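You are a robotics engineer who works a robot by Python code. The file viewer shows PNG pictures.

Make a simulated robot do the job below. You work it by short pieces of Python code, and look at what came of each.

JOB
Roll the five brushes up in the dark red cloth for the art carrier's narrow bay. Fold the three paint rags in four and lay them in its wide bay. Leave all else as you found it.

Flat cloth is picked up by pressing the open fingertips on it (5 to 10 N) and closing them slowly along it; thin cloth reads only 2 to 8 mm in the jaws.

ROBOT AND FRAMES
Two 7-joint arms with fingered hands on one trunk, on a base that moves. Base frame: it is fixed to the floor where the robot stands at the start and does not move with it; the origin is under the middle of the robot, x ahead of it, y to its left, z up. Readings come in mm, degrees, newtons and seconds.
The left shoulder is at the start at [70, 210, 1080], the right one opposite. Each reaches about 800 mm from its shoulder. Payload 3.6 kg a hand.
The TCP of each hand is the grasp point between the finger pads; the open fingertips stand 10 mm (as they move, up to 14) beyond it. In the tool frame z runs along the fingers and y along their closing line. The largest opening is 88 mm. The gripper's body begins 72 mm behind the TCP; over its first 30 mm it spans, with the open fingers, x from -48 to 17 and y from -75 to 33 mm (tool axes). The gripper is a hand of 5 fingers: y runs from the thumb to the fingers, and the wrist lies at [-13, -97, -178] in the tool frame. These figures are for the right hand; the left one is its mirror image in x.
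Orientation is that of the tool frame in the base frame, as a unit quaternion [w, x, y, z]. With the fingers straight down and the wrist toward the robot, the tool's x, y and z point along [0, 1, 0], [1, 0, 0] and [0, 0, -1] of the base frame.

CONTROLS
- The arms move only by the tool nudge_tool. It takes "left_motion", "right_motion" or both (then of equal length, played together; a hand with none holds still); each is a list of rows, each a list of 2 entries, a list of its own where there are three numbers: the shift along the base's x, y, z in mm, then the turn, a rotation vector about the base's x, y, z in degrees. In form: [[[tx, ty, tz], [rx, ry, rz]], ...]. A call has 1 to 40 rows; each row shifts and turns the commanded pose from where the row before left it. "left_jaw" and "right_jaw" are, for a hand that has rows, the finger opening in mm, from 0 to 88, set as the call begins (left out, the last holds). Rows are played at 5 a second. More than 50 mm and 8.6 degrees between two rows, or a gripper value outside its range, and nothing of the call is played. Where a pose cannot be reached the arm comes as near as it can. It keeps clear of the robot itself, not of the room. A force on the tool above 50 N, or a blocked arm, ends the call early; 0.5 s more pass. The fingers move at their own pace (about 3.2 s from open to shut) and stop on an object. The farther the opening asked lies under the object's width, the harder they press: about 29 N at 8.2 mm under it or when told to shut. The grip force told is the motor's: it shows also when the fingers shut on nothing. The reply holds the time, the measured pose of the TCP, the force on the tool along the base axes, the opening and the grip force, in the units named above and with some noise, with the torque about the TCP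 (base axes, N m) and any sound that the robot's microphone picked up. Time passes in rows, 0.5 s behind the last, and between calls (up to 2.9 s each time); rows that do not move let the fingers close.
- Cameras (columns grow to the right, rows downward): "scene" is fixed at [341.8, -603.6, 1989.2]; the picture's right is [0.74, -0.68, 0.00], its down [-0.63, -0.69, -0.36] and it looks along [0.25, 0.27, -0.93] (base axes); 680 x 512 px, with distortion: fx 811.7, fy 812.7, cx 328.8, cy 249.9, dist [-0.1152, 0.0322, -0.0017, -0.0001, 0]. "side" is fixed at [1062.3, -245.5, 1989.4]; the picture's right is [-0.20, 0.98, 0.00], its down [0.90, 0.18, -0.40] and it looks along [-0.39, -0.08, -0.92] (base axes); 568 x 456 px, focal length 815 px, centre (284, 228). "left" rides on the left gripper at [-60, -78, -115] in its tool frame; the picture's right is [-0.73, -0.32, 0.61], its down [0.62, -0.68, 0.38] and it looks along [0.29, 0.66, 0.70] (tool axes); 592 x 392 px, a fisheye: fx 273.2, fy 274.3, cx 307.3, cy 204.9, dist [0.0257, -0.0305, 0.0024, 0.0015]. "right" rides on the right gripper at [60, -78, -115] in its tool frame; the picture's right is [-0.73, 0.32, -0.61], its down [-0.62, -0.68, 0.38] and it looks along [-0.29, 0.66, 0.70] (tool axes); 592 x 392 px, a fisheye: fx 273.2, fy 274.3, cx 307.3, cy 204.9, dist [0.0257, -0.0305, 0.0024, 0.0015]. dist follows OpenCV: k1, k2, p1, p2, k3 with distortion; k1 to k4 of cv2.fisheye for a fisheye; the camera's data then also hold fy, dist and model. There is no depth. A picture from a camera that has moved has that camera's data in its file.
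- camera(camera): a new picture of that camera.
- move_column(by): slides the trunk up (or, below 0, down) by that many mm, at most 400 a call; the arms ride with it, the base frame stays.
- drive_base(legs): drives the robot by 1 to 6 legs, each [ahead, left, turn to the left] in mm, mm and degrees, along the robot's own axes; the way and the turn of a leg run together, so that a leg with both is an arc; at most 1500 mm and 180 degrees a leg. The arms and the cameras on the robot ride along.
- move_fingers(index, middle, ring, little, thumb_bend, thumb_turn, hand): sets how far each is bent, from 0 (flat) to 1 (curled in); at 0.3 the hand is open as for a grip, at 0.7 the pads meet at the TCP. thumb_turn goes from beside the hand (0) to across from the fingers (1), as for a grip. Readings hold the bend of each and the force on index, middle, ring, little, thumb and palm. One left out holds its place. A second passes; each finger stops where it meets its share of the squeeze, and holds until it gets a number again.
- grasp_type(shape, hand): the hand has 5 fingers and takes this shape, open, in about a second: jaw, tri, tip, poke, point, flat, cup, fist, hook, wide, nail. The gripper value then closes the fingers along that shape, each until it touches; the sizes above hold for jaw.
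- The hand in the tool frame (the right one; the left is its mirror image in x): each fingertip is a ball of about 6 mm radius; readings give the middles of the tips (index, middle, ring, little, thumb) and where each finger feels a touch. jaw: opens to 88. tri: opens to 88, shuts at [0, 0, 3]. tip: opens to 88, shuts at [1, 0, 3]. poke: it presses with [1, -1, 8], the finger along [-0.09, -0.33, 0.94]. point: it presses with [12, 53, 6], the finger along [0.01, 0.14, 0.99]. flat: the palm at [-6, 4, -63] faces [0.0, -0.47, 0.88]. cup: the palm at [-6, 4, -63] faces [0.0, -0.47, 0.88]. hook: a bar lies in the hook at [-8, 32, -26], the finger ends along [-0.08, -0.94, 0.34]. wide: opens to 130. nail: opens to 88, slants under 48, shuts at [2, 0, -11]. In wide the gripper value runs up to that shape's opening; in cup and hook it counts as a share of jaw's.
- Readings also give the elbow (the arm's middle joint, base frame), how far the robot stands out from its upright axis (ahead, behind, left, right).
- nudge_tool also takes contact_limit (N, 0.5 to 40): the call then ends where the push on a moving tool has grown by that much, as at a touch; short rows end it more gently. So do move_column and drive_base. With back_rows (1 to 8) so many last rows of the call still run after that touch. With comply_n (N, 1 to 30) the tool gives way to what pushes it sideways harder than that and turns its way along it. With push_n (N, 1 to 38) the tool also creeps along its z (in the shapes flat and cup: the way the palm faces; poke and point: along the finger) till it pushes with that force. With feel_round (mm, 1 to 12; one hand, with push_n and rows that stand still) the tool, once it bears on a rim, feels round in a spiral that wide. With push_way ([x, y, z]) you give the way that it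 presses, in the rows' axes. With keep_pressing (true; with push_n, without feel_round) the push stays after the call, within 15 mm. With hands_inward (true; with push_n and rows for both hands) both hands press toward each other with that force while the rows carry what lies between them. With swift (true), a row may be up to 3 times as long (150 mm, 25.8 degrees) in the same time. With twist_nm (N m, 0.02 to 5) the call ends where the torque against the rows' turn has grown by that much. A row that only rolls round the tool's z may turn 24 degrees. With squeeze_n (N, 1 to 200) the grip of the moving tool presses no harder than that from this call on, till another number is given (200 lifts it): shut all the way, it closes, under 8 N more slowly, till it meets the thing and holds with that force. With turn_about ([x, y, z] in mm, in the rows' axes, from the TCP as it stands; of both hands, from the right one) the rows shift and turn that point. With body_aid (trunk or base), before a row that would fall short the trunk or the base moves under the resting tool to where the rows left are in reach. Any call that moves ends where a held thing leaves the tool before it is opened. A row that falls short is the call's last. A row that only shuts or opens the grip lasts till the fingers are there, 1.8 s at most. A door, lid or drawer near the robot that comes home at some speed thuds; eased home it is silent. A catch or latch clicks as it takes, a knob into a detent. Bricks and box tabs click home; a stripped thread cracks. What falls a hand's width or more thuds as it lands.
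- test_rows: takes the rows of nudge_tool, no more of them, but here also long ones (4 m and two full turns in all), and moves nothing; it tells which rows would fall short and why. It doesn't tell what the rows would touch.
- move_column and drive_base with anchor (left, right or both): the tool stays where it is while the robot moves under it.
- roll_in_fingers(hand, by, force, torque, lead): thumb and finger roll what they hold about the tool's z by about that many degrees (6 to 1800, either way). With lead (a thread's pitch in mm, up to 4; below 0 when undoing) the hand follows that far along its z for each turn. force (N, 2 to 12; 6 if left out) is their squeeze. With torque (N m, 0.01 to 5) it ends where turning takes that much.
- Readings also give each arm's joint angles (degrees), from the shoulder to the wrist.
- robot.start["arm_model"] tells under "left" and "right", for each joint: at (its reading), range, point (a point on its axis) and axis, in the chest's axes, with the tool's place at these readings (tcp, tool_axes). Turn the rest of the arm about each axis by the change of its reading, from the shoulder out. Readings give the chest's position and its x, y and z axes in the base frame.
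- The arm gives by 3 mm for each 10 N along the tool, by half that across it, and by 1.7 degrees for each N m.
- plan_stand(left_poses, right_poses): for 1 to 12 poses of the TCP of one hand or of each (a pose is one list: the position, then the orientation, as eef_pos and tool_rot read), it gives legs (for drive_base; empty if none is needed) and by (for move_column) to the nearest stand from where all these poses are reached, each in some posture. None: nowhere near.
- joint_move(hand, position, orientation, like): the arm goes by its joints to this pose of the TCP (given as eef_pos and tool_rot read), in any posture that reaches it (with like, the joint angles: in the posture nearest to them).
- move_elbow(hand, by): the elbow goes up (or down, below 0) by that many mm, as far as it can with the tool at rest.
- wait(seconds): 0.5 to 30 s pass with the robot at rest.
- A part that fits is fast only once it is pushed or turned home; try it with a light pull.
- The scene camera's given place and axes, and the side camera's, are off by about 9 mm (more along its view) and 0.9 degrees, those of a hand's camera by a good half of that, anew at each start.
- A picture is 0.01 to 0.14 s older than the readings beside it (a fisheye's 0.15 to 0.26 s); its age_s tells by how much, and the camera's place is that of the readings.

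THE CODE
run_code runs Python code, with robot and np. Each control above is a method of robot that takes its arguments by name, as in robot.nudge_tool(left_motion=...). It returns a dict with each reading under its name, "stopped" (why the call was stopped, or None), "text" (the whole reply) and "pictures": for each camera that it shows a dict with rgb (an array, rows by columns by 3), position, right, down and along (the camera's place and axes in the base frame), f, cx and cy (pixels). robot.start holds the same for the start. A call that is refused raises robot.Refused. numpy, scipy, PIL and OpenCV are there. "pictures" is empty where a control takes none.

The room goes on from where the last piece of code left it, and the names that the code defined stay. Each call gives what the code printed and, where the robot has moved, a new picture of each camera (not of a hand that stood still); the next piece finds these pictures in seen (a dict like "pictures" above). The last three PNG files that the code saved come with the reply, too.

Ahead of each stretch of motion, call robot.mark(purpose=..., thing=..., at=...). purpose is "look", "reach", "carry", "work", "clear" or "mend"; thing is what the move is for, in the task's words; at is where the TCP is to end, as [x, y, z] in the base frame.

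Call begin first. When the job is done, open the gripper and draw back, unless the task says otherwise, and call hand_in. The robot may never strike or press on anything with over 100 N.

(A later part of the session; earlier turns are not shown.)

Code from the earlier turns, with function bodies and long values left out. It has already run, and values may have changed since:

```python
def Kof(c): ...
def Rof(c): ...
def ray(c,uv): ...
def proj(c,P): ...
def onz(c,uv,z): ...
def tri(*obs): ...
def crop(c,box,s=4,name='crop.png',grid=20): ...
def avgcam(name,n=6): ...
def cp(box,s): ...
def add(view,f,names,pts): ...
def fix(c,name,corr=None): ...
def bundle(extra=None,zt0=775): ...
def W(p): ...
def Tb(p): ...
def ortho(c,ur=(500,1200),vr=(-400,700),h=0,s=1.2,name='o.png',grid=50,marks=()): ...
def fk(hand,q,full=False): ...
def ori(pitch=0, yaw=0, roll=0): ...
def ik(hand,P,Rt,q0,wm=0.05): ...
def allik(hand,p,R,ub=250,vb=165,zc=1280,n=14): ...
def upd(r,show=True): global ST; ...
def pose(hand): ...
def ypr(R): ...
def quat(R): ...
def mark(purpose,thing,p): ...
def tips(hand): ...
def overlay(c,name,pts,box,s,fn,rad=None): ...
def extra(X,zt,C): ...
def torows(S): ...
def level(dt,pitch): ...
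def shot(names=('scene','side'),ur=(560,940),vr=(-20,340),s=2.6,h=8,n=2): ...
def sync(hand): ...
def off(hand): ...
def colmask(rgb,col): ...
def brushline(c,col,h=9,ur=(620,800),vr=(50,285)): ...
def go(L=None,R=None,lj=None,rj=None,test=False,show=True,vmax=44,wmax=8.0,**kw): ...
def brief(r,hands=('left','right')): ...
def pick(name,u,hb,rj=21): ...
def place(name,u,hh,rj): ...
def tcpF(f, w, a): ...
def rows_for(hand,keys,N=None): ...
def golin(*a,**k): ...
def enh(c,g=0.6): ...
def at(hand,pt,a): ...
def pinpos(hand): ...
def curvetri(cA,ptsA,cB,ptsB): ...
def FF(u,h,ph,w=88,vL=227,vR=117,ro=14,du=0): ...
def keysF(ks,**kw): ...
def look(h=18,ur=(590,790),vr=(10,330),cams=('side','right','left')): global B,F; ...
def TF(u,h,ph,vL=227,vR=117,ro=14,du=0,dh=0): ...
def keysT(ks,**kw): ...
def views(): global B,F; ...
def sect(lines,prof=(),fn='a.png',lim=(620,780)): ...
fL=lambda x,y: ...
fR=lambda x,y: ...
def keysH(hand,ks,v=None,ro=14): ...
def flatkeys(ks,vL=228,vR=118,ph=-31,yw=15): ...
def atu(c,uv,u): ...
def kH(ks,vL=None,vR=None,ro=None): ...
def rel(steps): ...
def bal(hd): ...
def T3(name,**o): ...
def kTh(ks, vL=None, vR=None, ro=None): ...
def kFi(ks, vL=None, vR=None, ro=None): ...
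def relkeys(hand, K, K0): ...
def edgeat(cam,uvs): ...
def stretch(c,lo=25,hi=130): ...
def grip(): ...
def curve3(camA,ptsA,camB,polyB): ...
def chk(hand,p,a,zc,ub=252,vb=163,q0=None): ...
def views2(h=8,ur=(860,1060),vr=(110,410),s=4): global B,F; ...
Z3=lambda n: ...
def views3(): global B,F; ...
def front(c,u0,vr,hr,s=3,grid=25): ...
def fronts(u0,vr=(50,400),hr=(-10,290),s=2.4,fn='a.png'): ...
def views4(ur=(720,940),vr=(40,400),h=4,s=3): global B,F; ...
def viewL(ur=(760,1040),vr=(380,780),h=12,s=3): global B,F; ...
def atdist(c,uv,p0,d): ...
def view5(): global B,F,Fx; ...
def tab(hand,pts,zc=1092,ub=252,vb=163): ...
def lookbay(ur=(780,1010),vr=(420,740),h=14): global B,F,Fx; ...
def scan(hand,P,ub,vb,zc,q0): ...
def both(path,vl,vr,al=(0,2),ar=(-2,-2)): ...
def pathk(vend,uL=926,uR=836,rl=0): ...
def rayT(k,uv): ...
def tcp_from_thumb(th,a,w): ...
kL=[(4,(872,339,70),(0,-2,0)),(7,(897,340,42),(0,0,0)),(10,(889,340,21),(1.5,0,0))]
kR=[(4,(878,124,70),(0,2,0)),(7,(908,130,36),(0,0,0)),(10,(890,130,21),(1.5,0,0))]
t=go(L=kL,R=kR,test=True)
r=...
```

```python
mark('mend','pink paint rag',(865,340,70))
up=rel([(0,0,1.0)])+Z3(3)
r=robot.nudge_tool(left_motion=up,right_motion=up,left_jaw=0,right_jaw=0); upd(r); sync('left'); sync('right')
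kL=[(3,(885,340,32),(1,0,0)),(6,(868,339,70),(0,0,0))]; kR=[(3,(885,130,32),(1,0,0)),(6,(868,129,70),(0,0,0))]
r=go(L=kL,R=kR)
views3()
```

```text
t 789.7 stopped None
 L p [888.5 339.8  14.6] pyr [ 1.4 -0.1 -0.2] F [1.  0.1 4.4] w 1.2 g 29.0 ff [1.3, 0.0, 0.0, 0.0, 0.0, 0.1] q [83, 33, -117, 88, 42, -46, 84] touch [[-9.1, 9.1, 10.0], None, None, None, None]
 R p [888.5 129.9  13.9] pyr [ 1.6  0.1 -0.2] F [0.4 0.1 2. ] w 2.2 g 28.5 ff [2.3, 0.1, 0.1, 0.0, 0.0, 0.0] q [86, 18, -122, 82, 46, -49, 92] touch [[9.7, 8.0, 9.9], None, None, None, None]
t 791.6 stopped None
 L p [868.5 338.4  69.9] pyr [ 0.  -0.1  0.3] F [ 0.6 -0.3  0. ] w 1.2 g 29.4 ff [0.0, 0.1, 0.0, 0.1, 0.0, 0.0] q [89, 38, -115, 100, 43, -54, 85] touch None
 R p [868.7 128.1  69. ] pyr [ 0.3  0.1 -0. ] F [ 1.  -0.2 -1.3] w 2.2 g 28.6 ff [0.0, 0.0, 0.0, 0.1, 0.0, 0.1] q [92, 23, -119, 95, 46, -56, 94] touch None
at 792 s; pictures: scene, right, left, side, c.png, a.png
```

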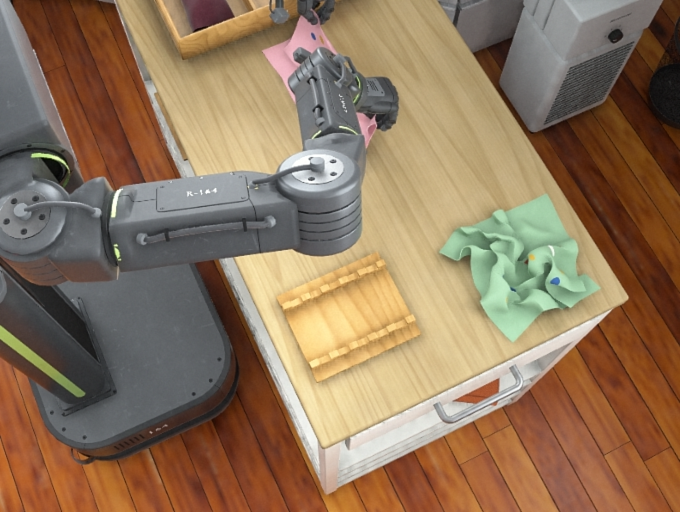

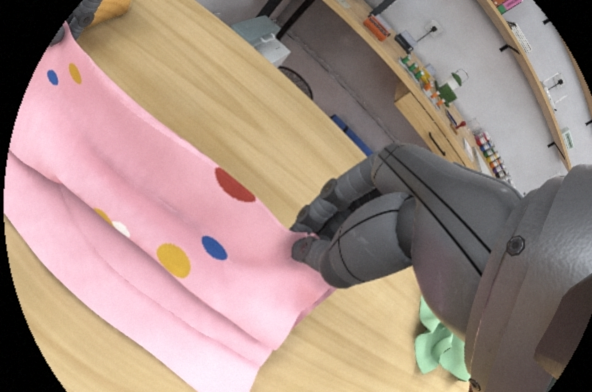

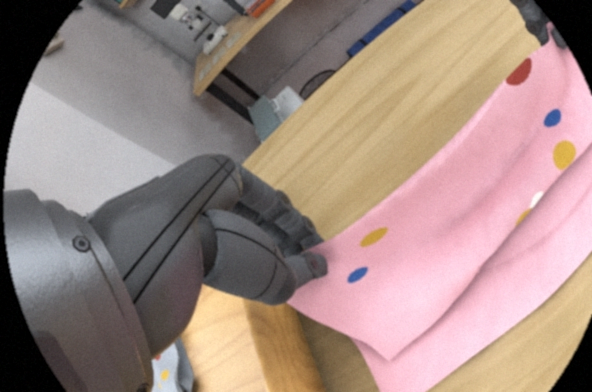

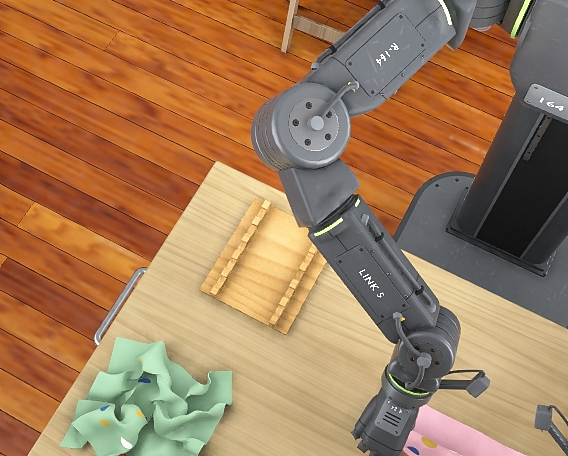

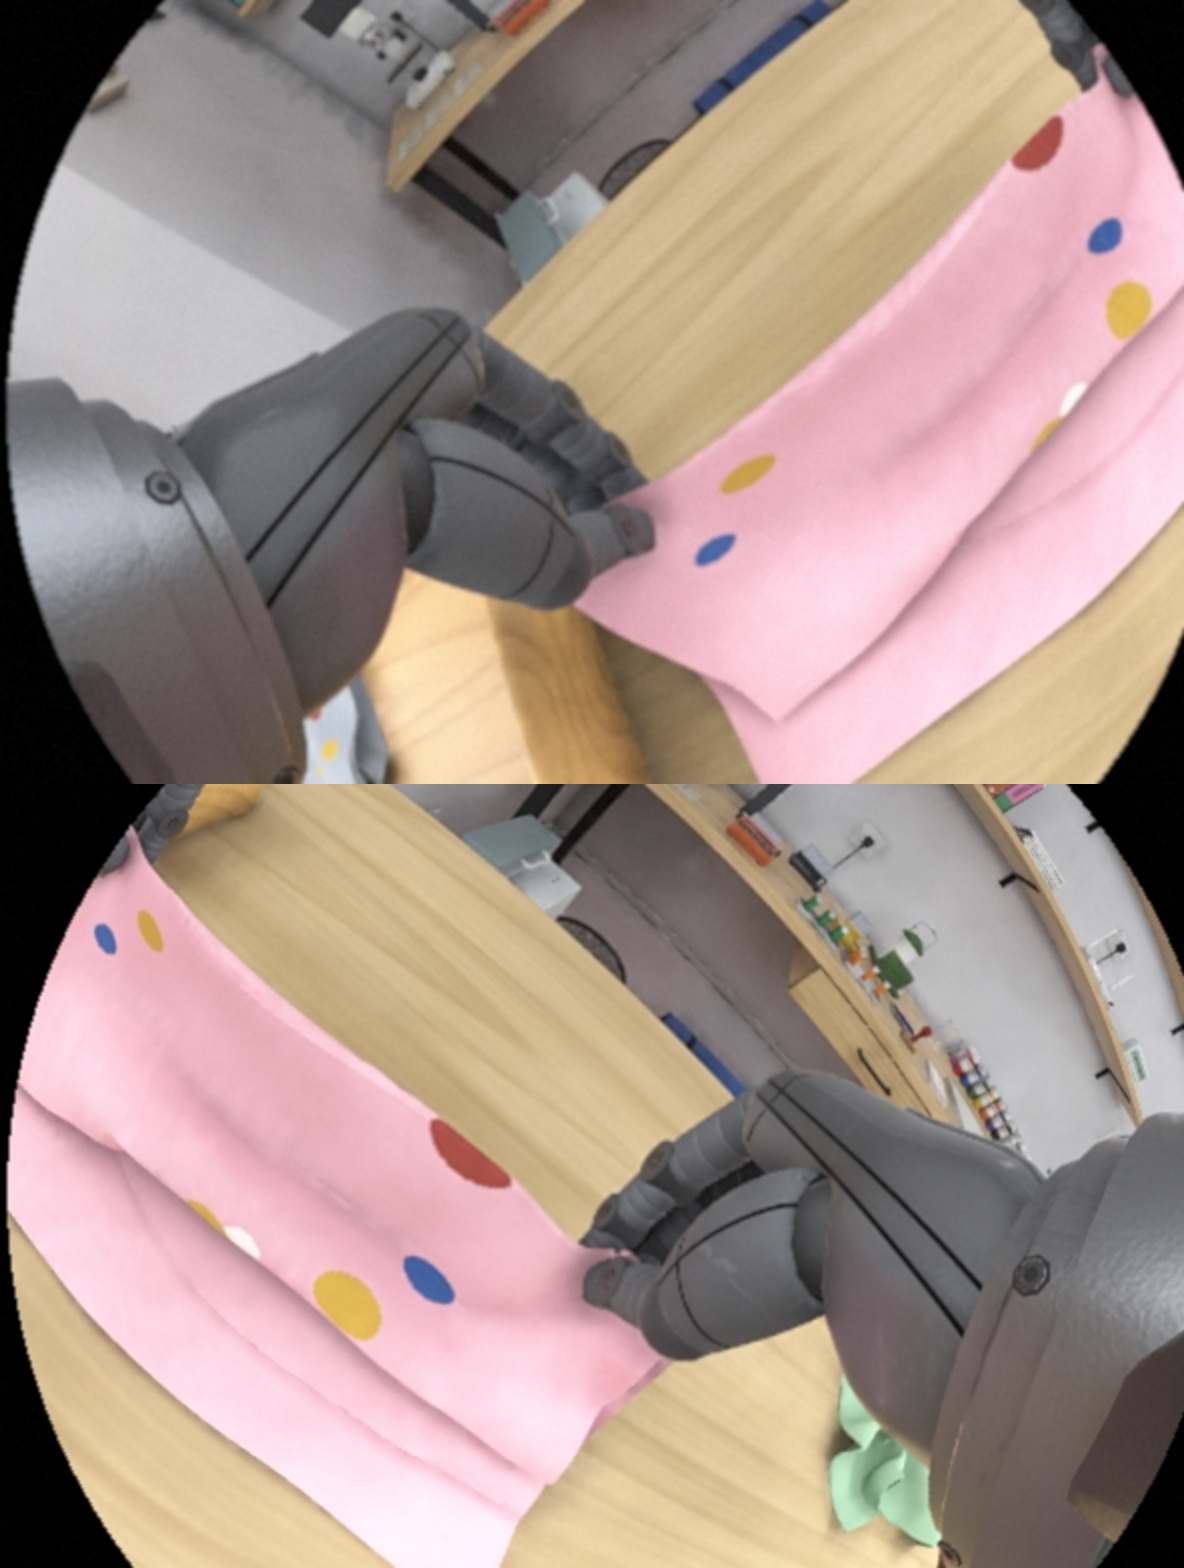

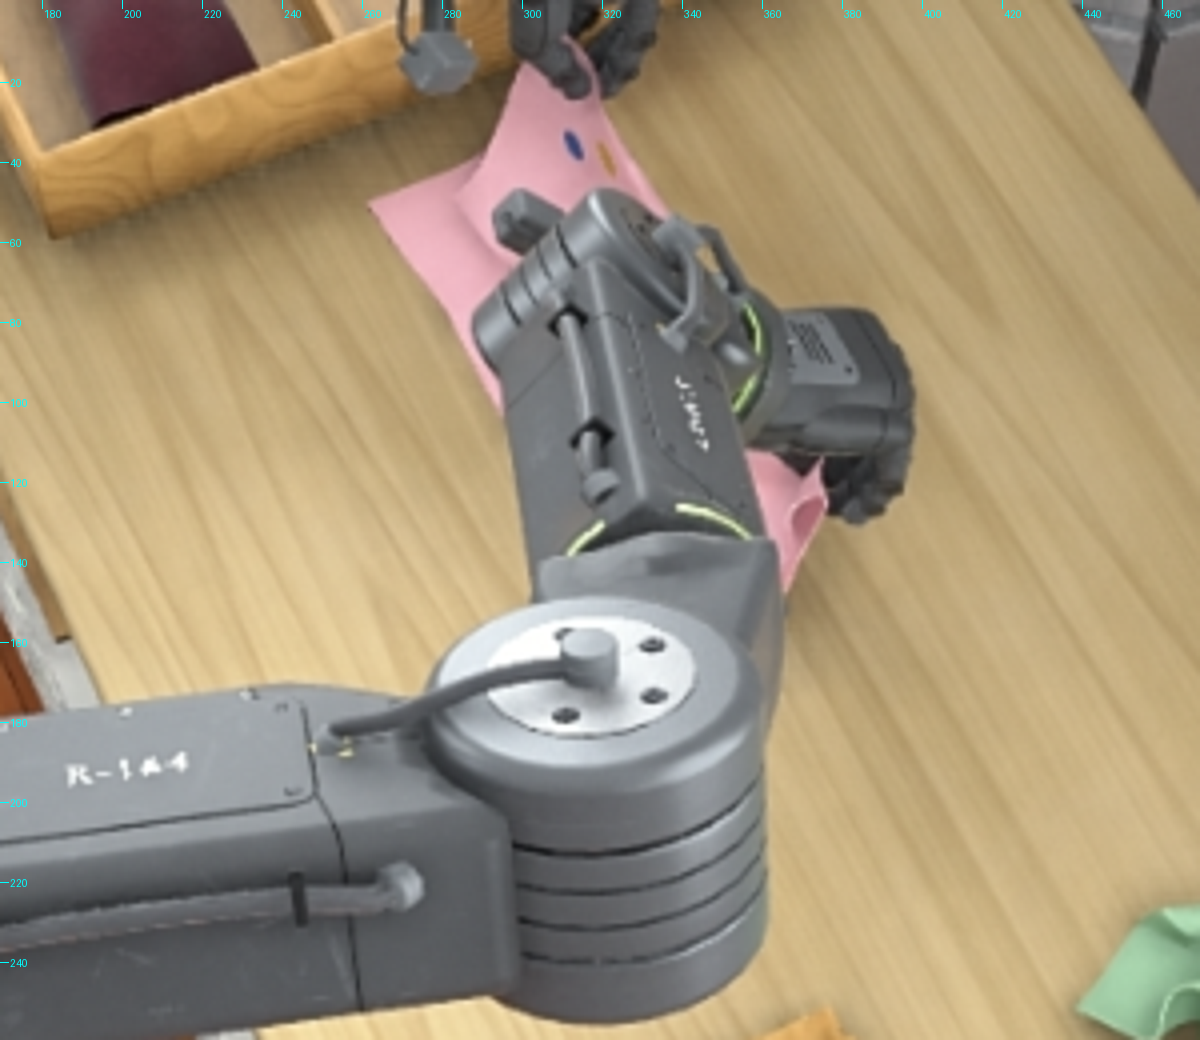

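```python
mark('mend','pink paint rag',(770,337,158))
kL=[(4,(830,338,122),(0,0,0)),(9,(772,337,160),(0,0,0))]; kR=[(4,(830,127,122),(0,0,0)),(9,(772,126,160),(0,0,0))]
t=go(L=kL,R=kR,test=True)
if 'every row' in t['text']:
    r=go(L=kL,R=kR)
views3()
crop(avgcam('side',4),(360,320,568,456),6,'b.png',10)
```

```text
9 every row is in reach
left fingertips at the last pose, as now bent (base frame): [[844.0, 85.0, 952.0], [845.0, 98.0, 953.0], [845.0, 114.0, 956.0], [850.0, 126.0, 966.0], [833.0, 92.0, 955.0]]
right fingertips at the last pose, as now bent (base frame): [[783.0, -106.0, 952.0], [779.0, -120.0, 952.0], [770.0, -132.0, 954.0], [767.0, -145.0, 965.0], [776.0, -110.0, 956.0]]
t 793.8 stopped None
 L p [772.2 337.1 159.9] pyr [ 0.  -0.1  0.3] F [ 0.8 -0.5  1.1] w 1.2 g 29.0 ff [0.0, 0.0, 0.1, 0.0, 0.1, 0.0] q [102, 49, -114, 128, 48, -70, 90] touch None
 R p [772.4 125.6 158.8] pyr [ 0.2  0.1 -0. ] F [ 0.8  0.  -1.5] w 1.9 g 28.6 ff [0.0, 0.1, 0.1, 0.0, 0.0, 0.0] q [105, 31, -117, 123, 52, -71, 103] touch None
at 795 s; pictures: scene, right, left, side, c.png, a.png, b.png
```

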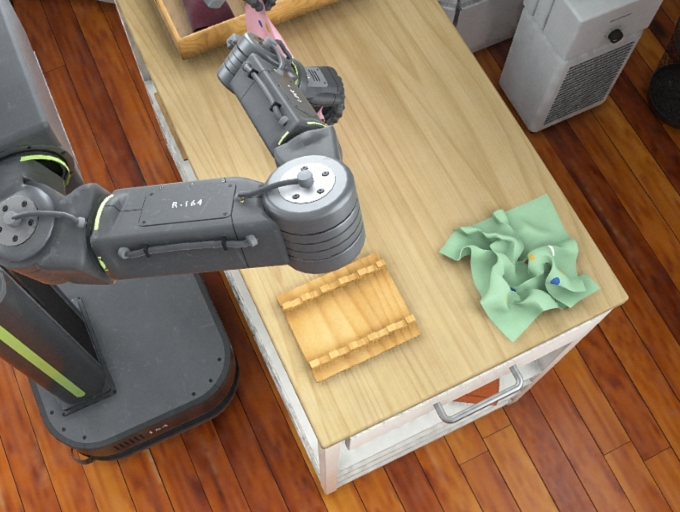

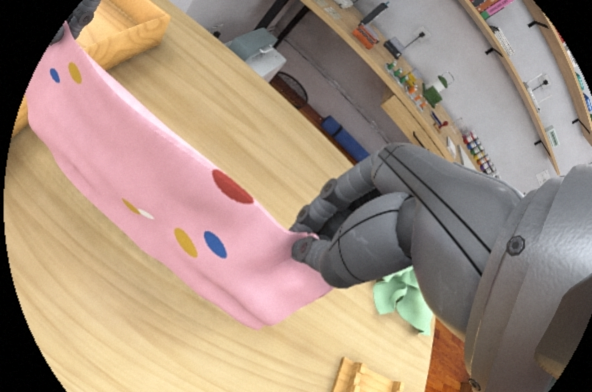

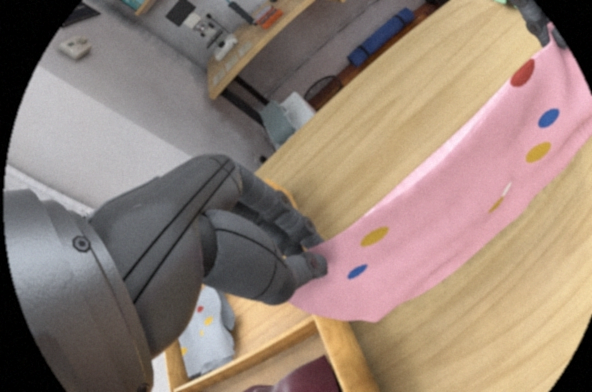

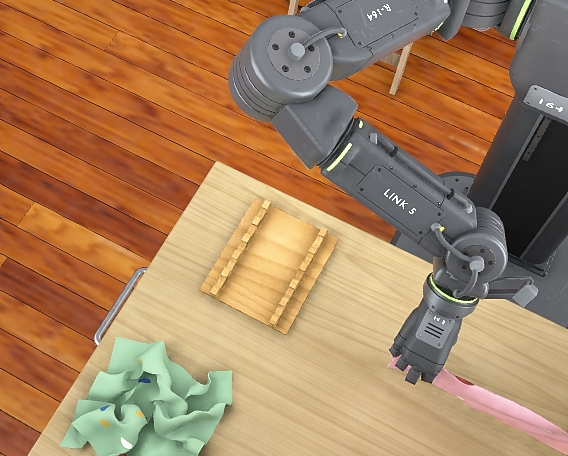

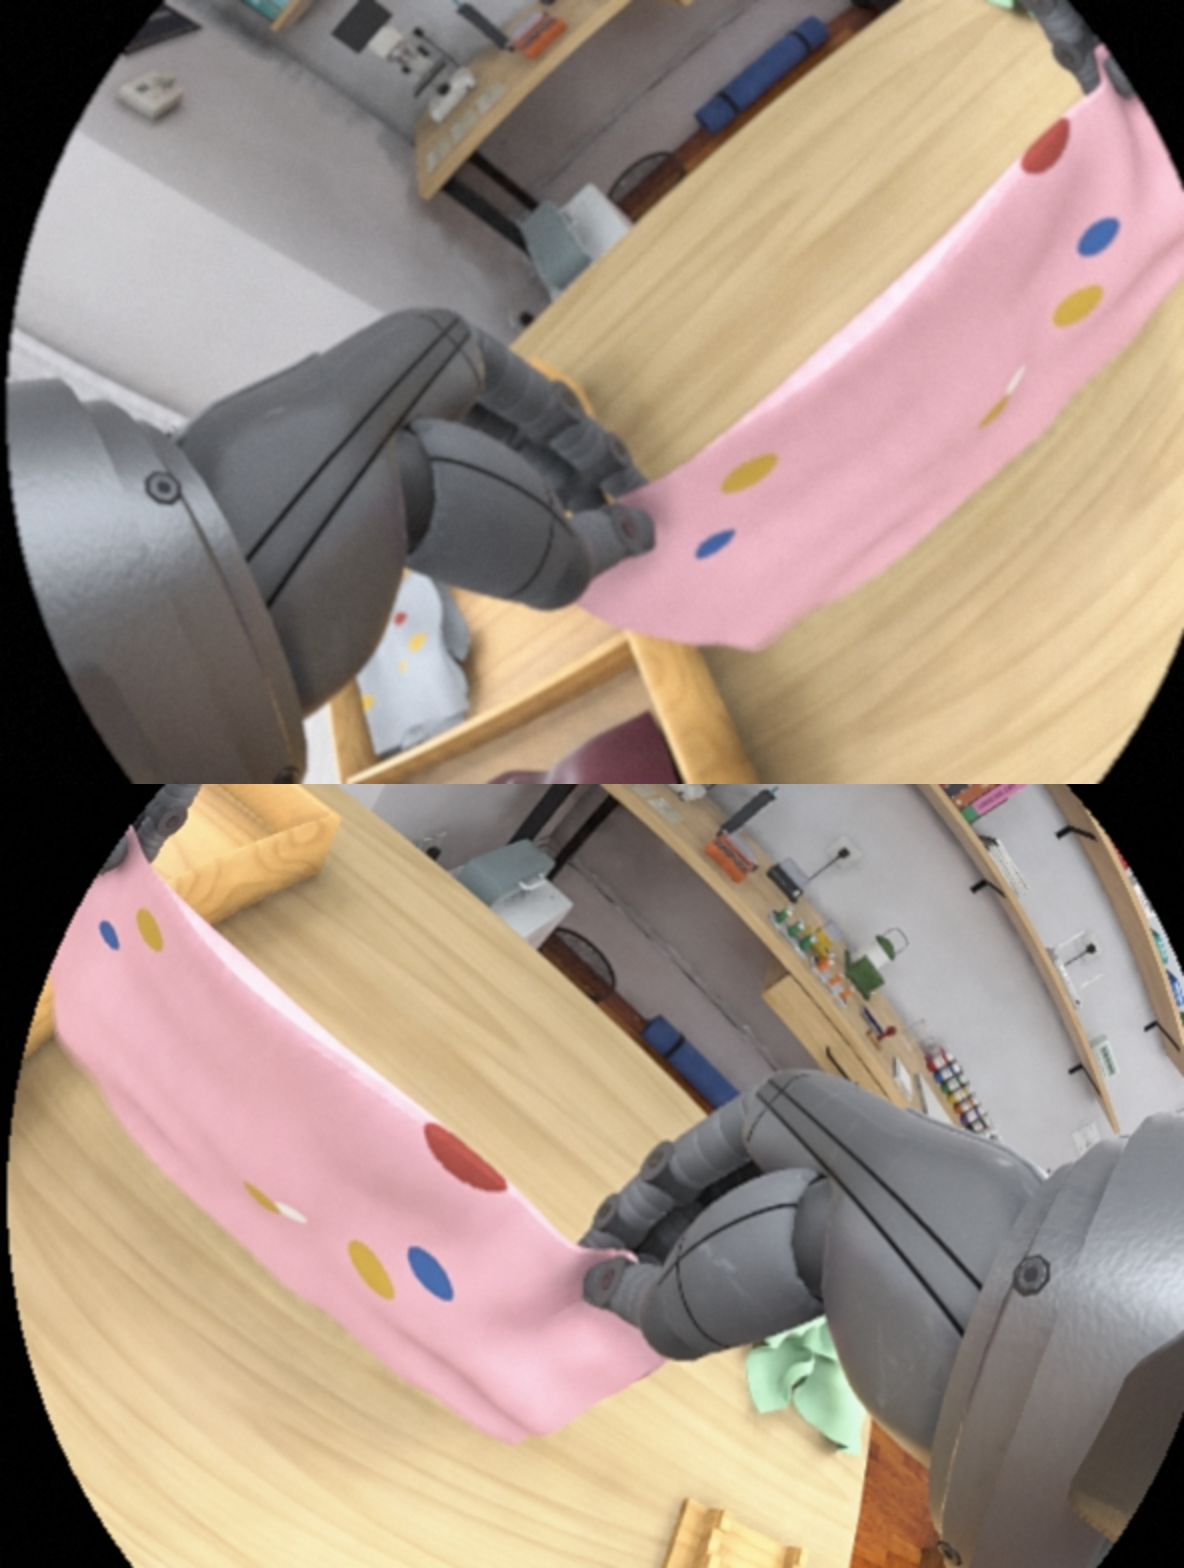

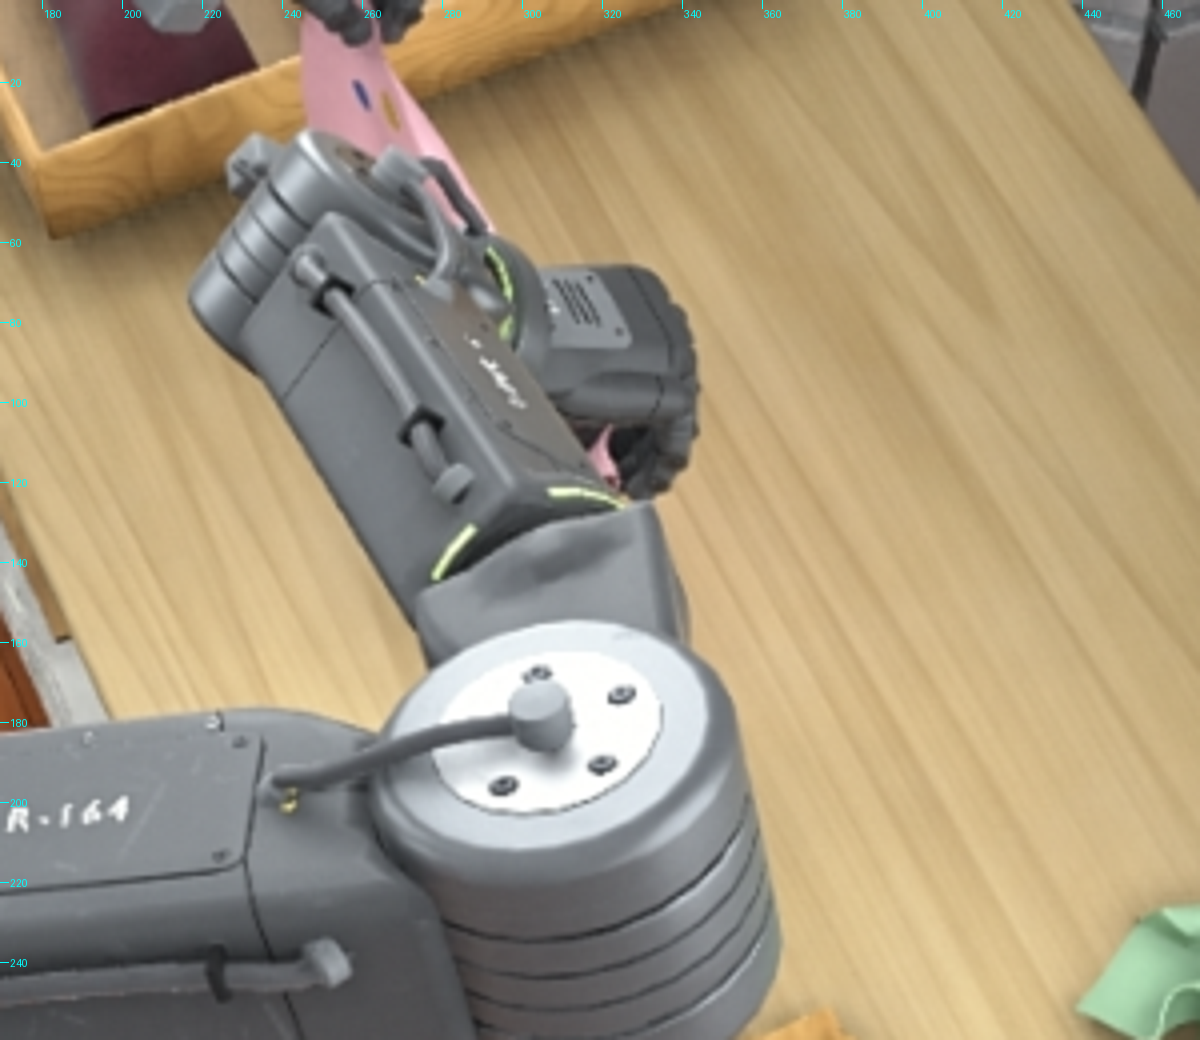

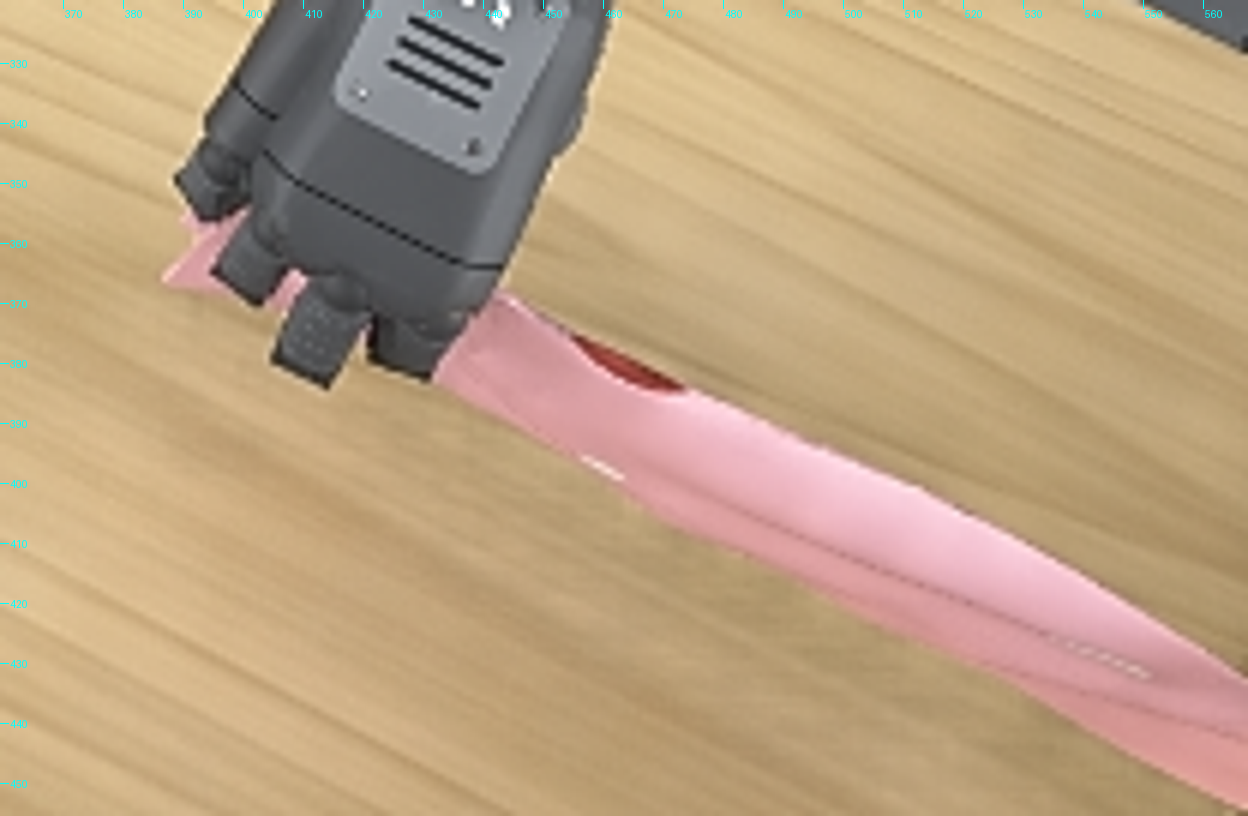

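```python
B={k:avgcam(k,6) for k in ('left','right','scene','side')}; F={k:fix(B[k],k) for k in B}; Fx=F
crop(enh(B['left'],1.1),(280,220,480,345),6,'a.png',10)
crop(enh(B['right'],1.1),(10,50,130,220),6,'b.png',10)
crop(B['scene'],(220,0,300,70),12,'c.png',10)
for c in ((28,125),(52,152),(40,140)): T3('c',left=(378,324),right=c)
T3('blue',left=(357.5,271.5),right=(55,75.5)); T3('yel',left=(374,236.5),right=(75,73))
T3('BR',right=(259,329),side=(390,355)); T3('BRl',right=(259,329),side=(386.5,366))
```

```text
c [744.  352.6  67.5] [0.8, 0.8]
c [786.7 411.3 -94.5] [5.2, 5.2]
c [761.4 377.3  -0.2] [2.2, 2.2]
blue [764.9 327.  127.8] [0.4, 0.4]
yel [768.3 303.1 144.2] [0.3, 0.3]
BR [750.3  79.6  48.7] [2.1, 2.1]
BRl [758.3  77.2  32.6] [8.3, 8.3]
at 795 s; pictures: a.png, b.png, c.png
```

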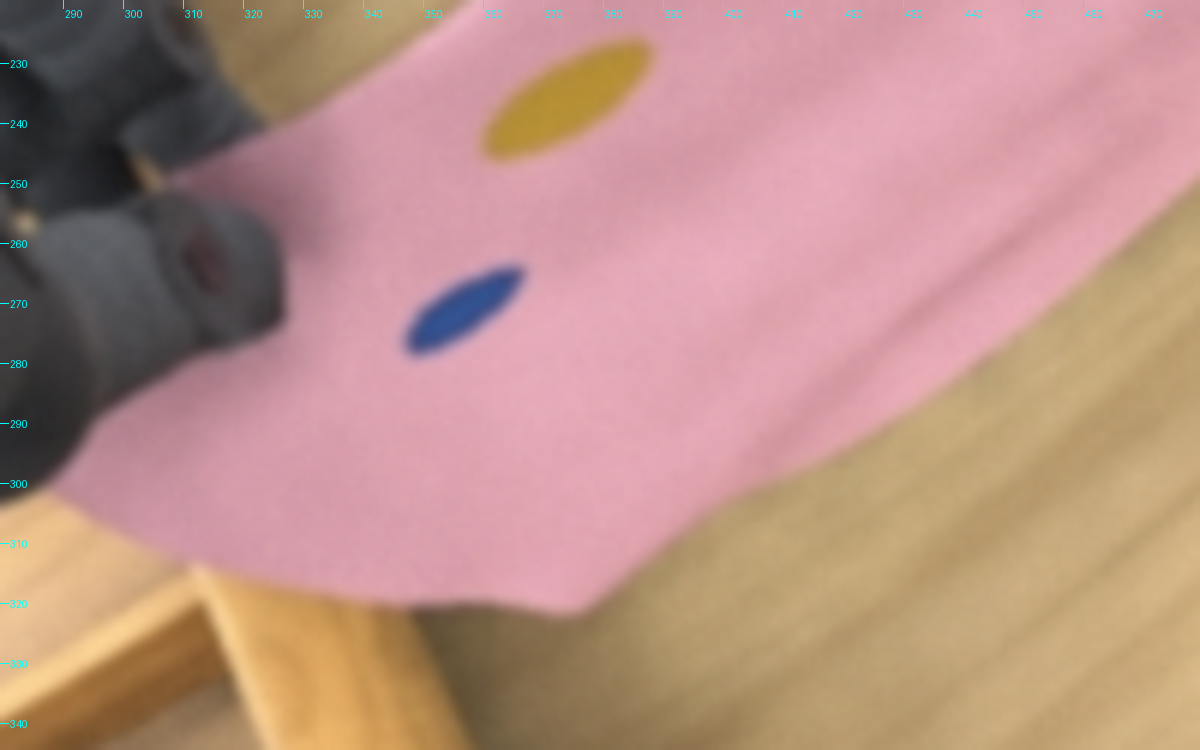

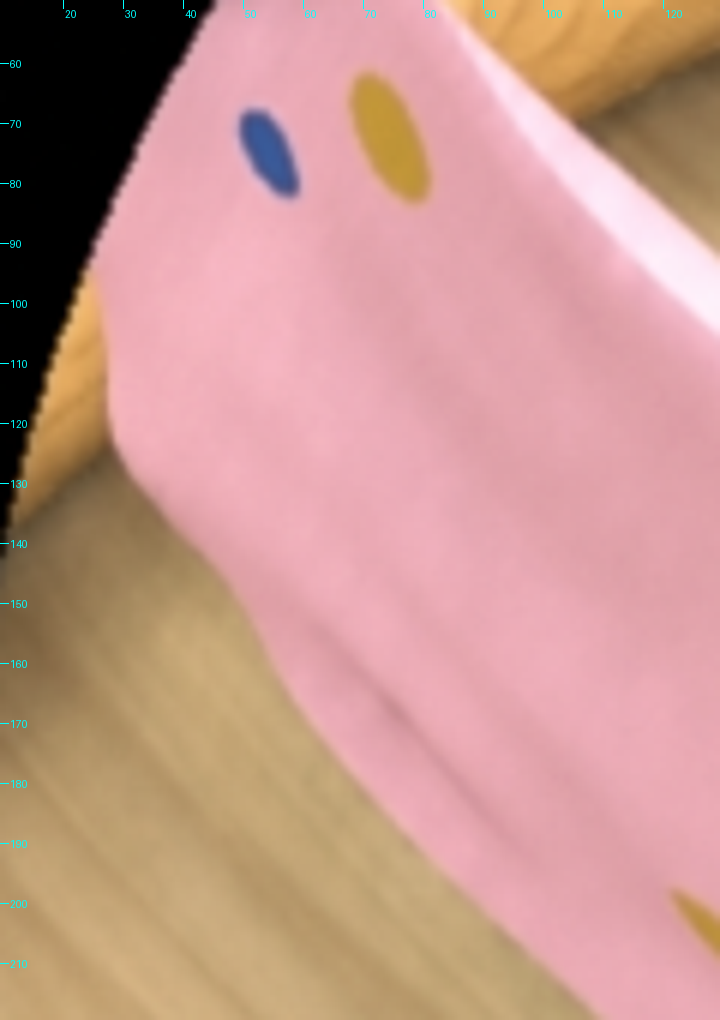

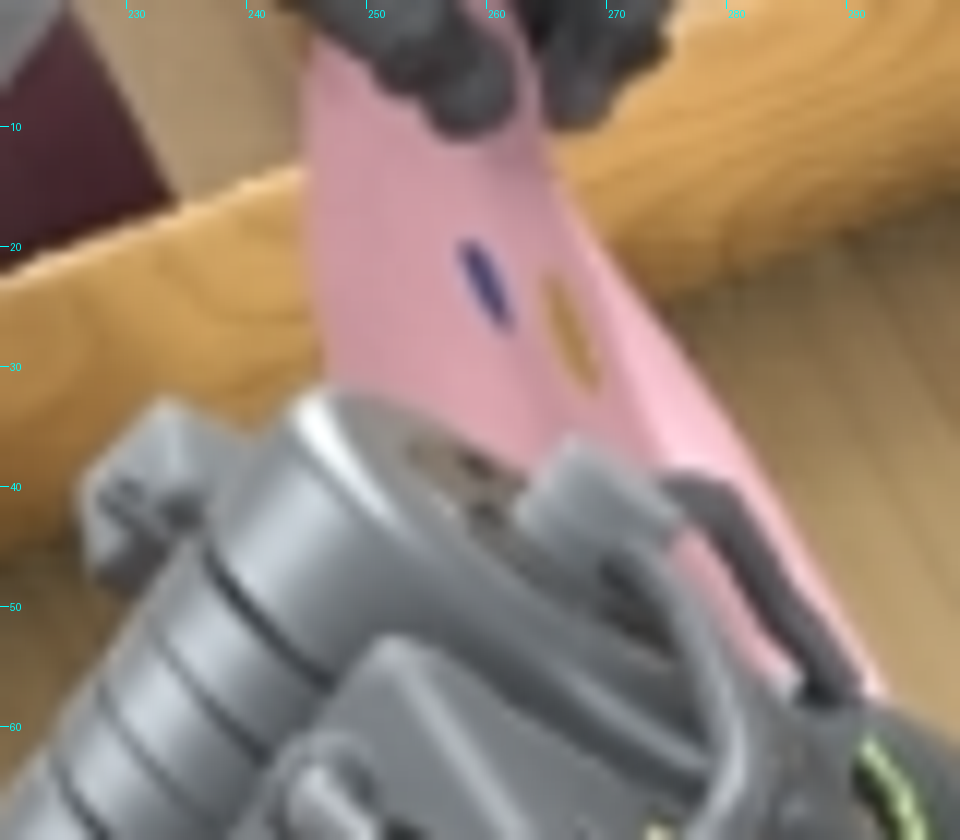

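```python
mark('mend','pink paint rag',(712,337,104))
kL=[(3,(755,337,138),(0,0,0)),(6,(732,337,120),(0,0,0)),(8,(712,337,104),(0,0,0))]; kR=[(n,(p[0],126,p[2]),a) for n,p,a in kL]
t=go(L=kL,R=kR,test=True)
if 'every row' in t['text']:
    r=go(L=kL,R=kR)
views3()
crop(avgcam('side',4),(360,290,568,456),6,'b.png',10)
```

```text
8 every row is in reach
left fingertips at the last pose, as now bent (base frame): [[787.0, 103.0, 896.0], [787.0, 116.0, 897.0], [788.0, 132.0, 900.0], [793.0, 144.0, 910.0], [776.0, 110.0, 899.0]]
right fingertips at the last pose, as now bent (base frame): [[726.0, -88.0, 896.0], [722.0, -102.0, 896.0], [712.0, -114.0, 898.0], [709.0, -127.0, 909.0], [718.0, -92.0, 900.0]]
t 796.8 stopped None
 L p [712.1 337.3 104.5] pyr [0.  0.1 0.3] F [ 0.8 -0.4  1.5] w 1.2 g 29.7 ff [0.0, 0.0, 0.0, 0.0, 0.0, 0.0] q [93, 50, -119, 137, 32, -74, 101] touch None
 R p [712.1 125.4 102.7] pyr [ 0.3  0.1 -0. ] F [ 1.1 -0.2 -0.3] w 2.2 g 28.4 ff [0.1, 0.1, 0.0, 0.1, 0.0, 0.1] q [101, 27, -125, 131, 40, -76, 119] touch None
at 797 s; pictures: scene, right, left, side, c.png, a.png, b.png
```

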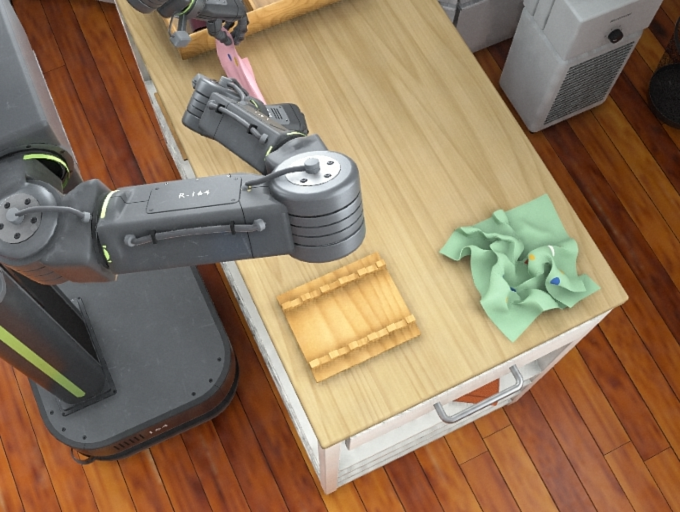

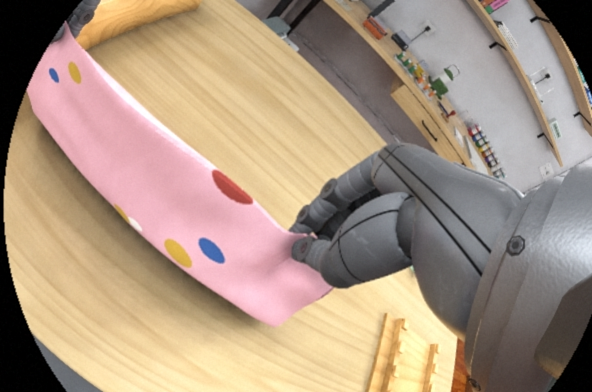

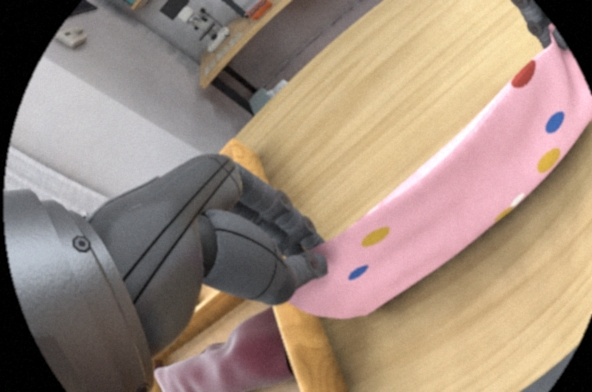

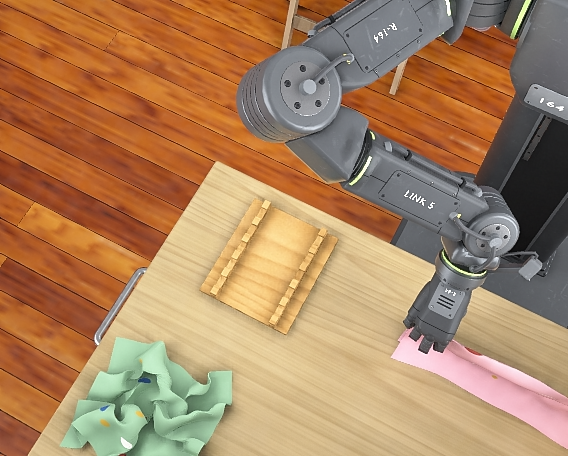

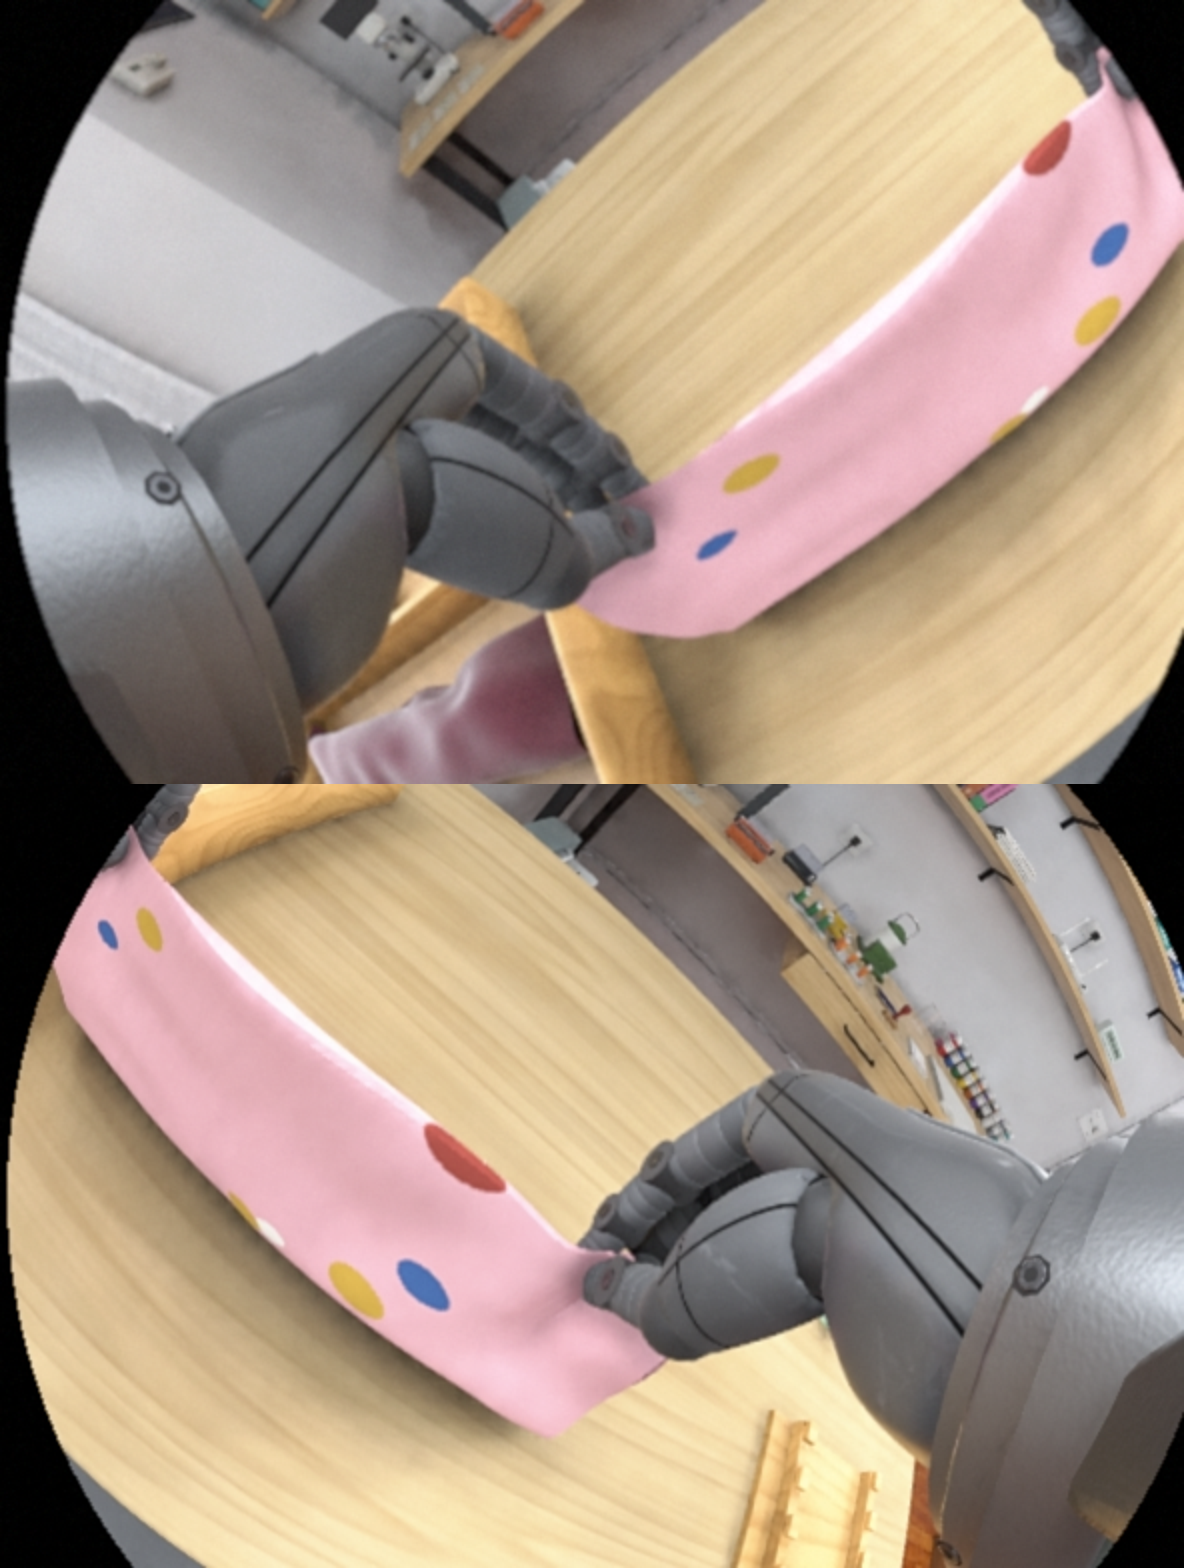

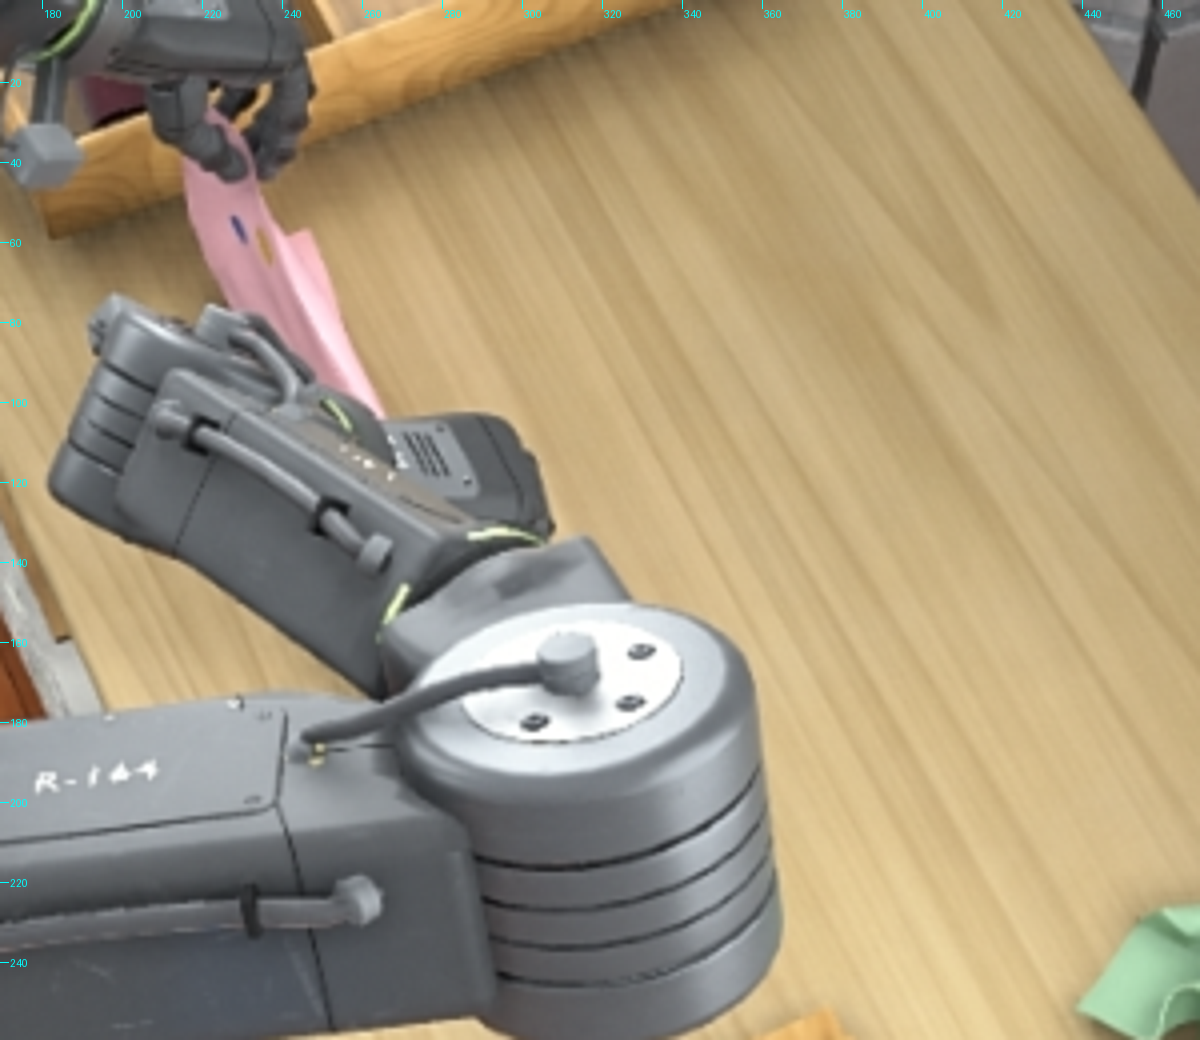

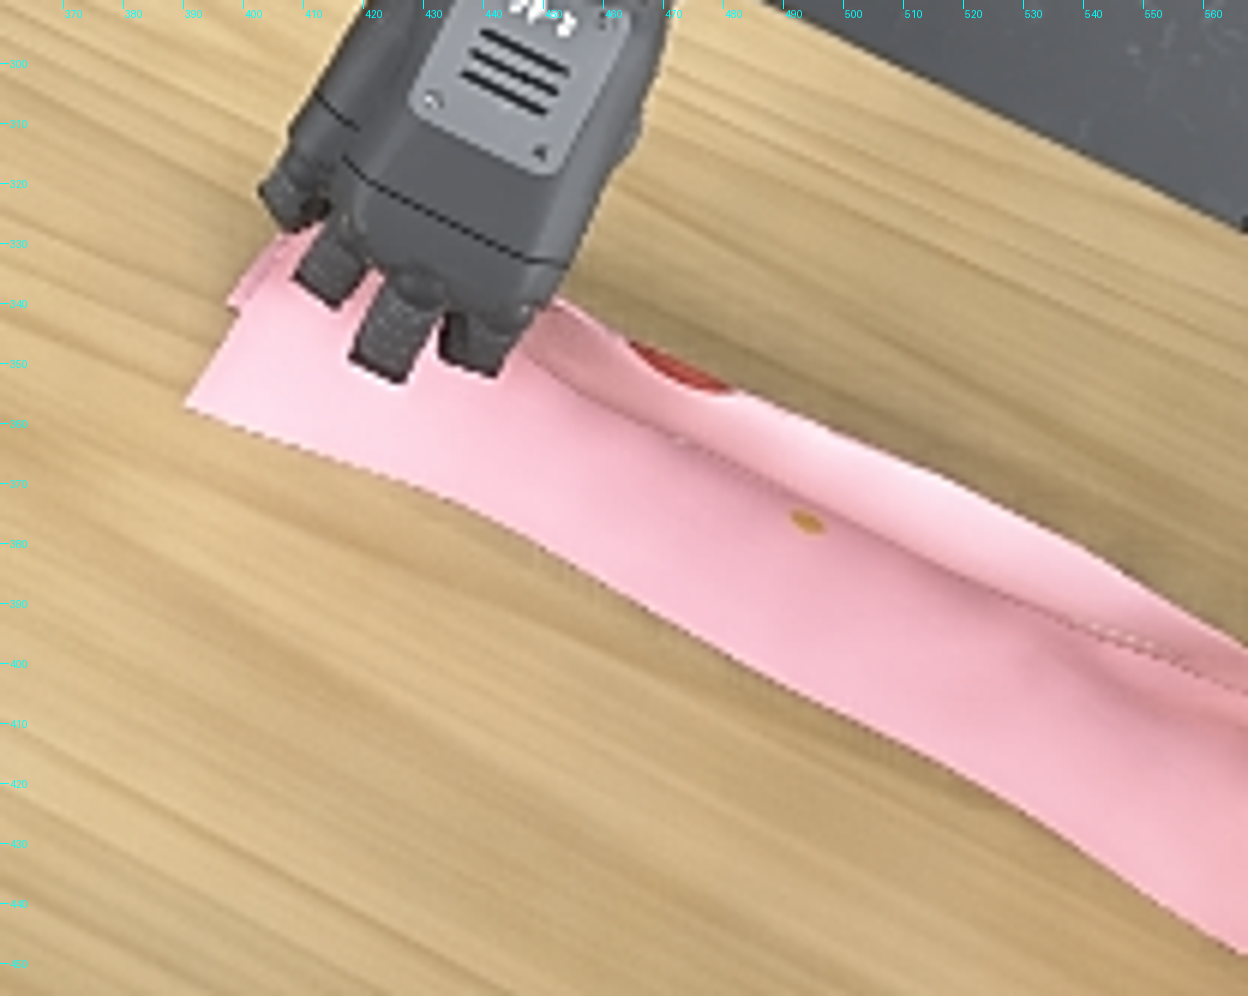

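```python
import inspect
views4((640,900),(60,400),4,3)
```

```text
at 797 s; pictures: c.png, b.png, a.png
```

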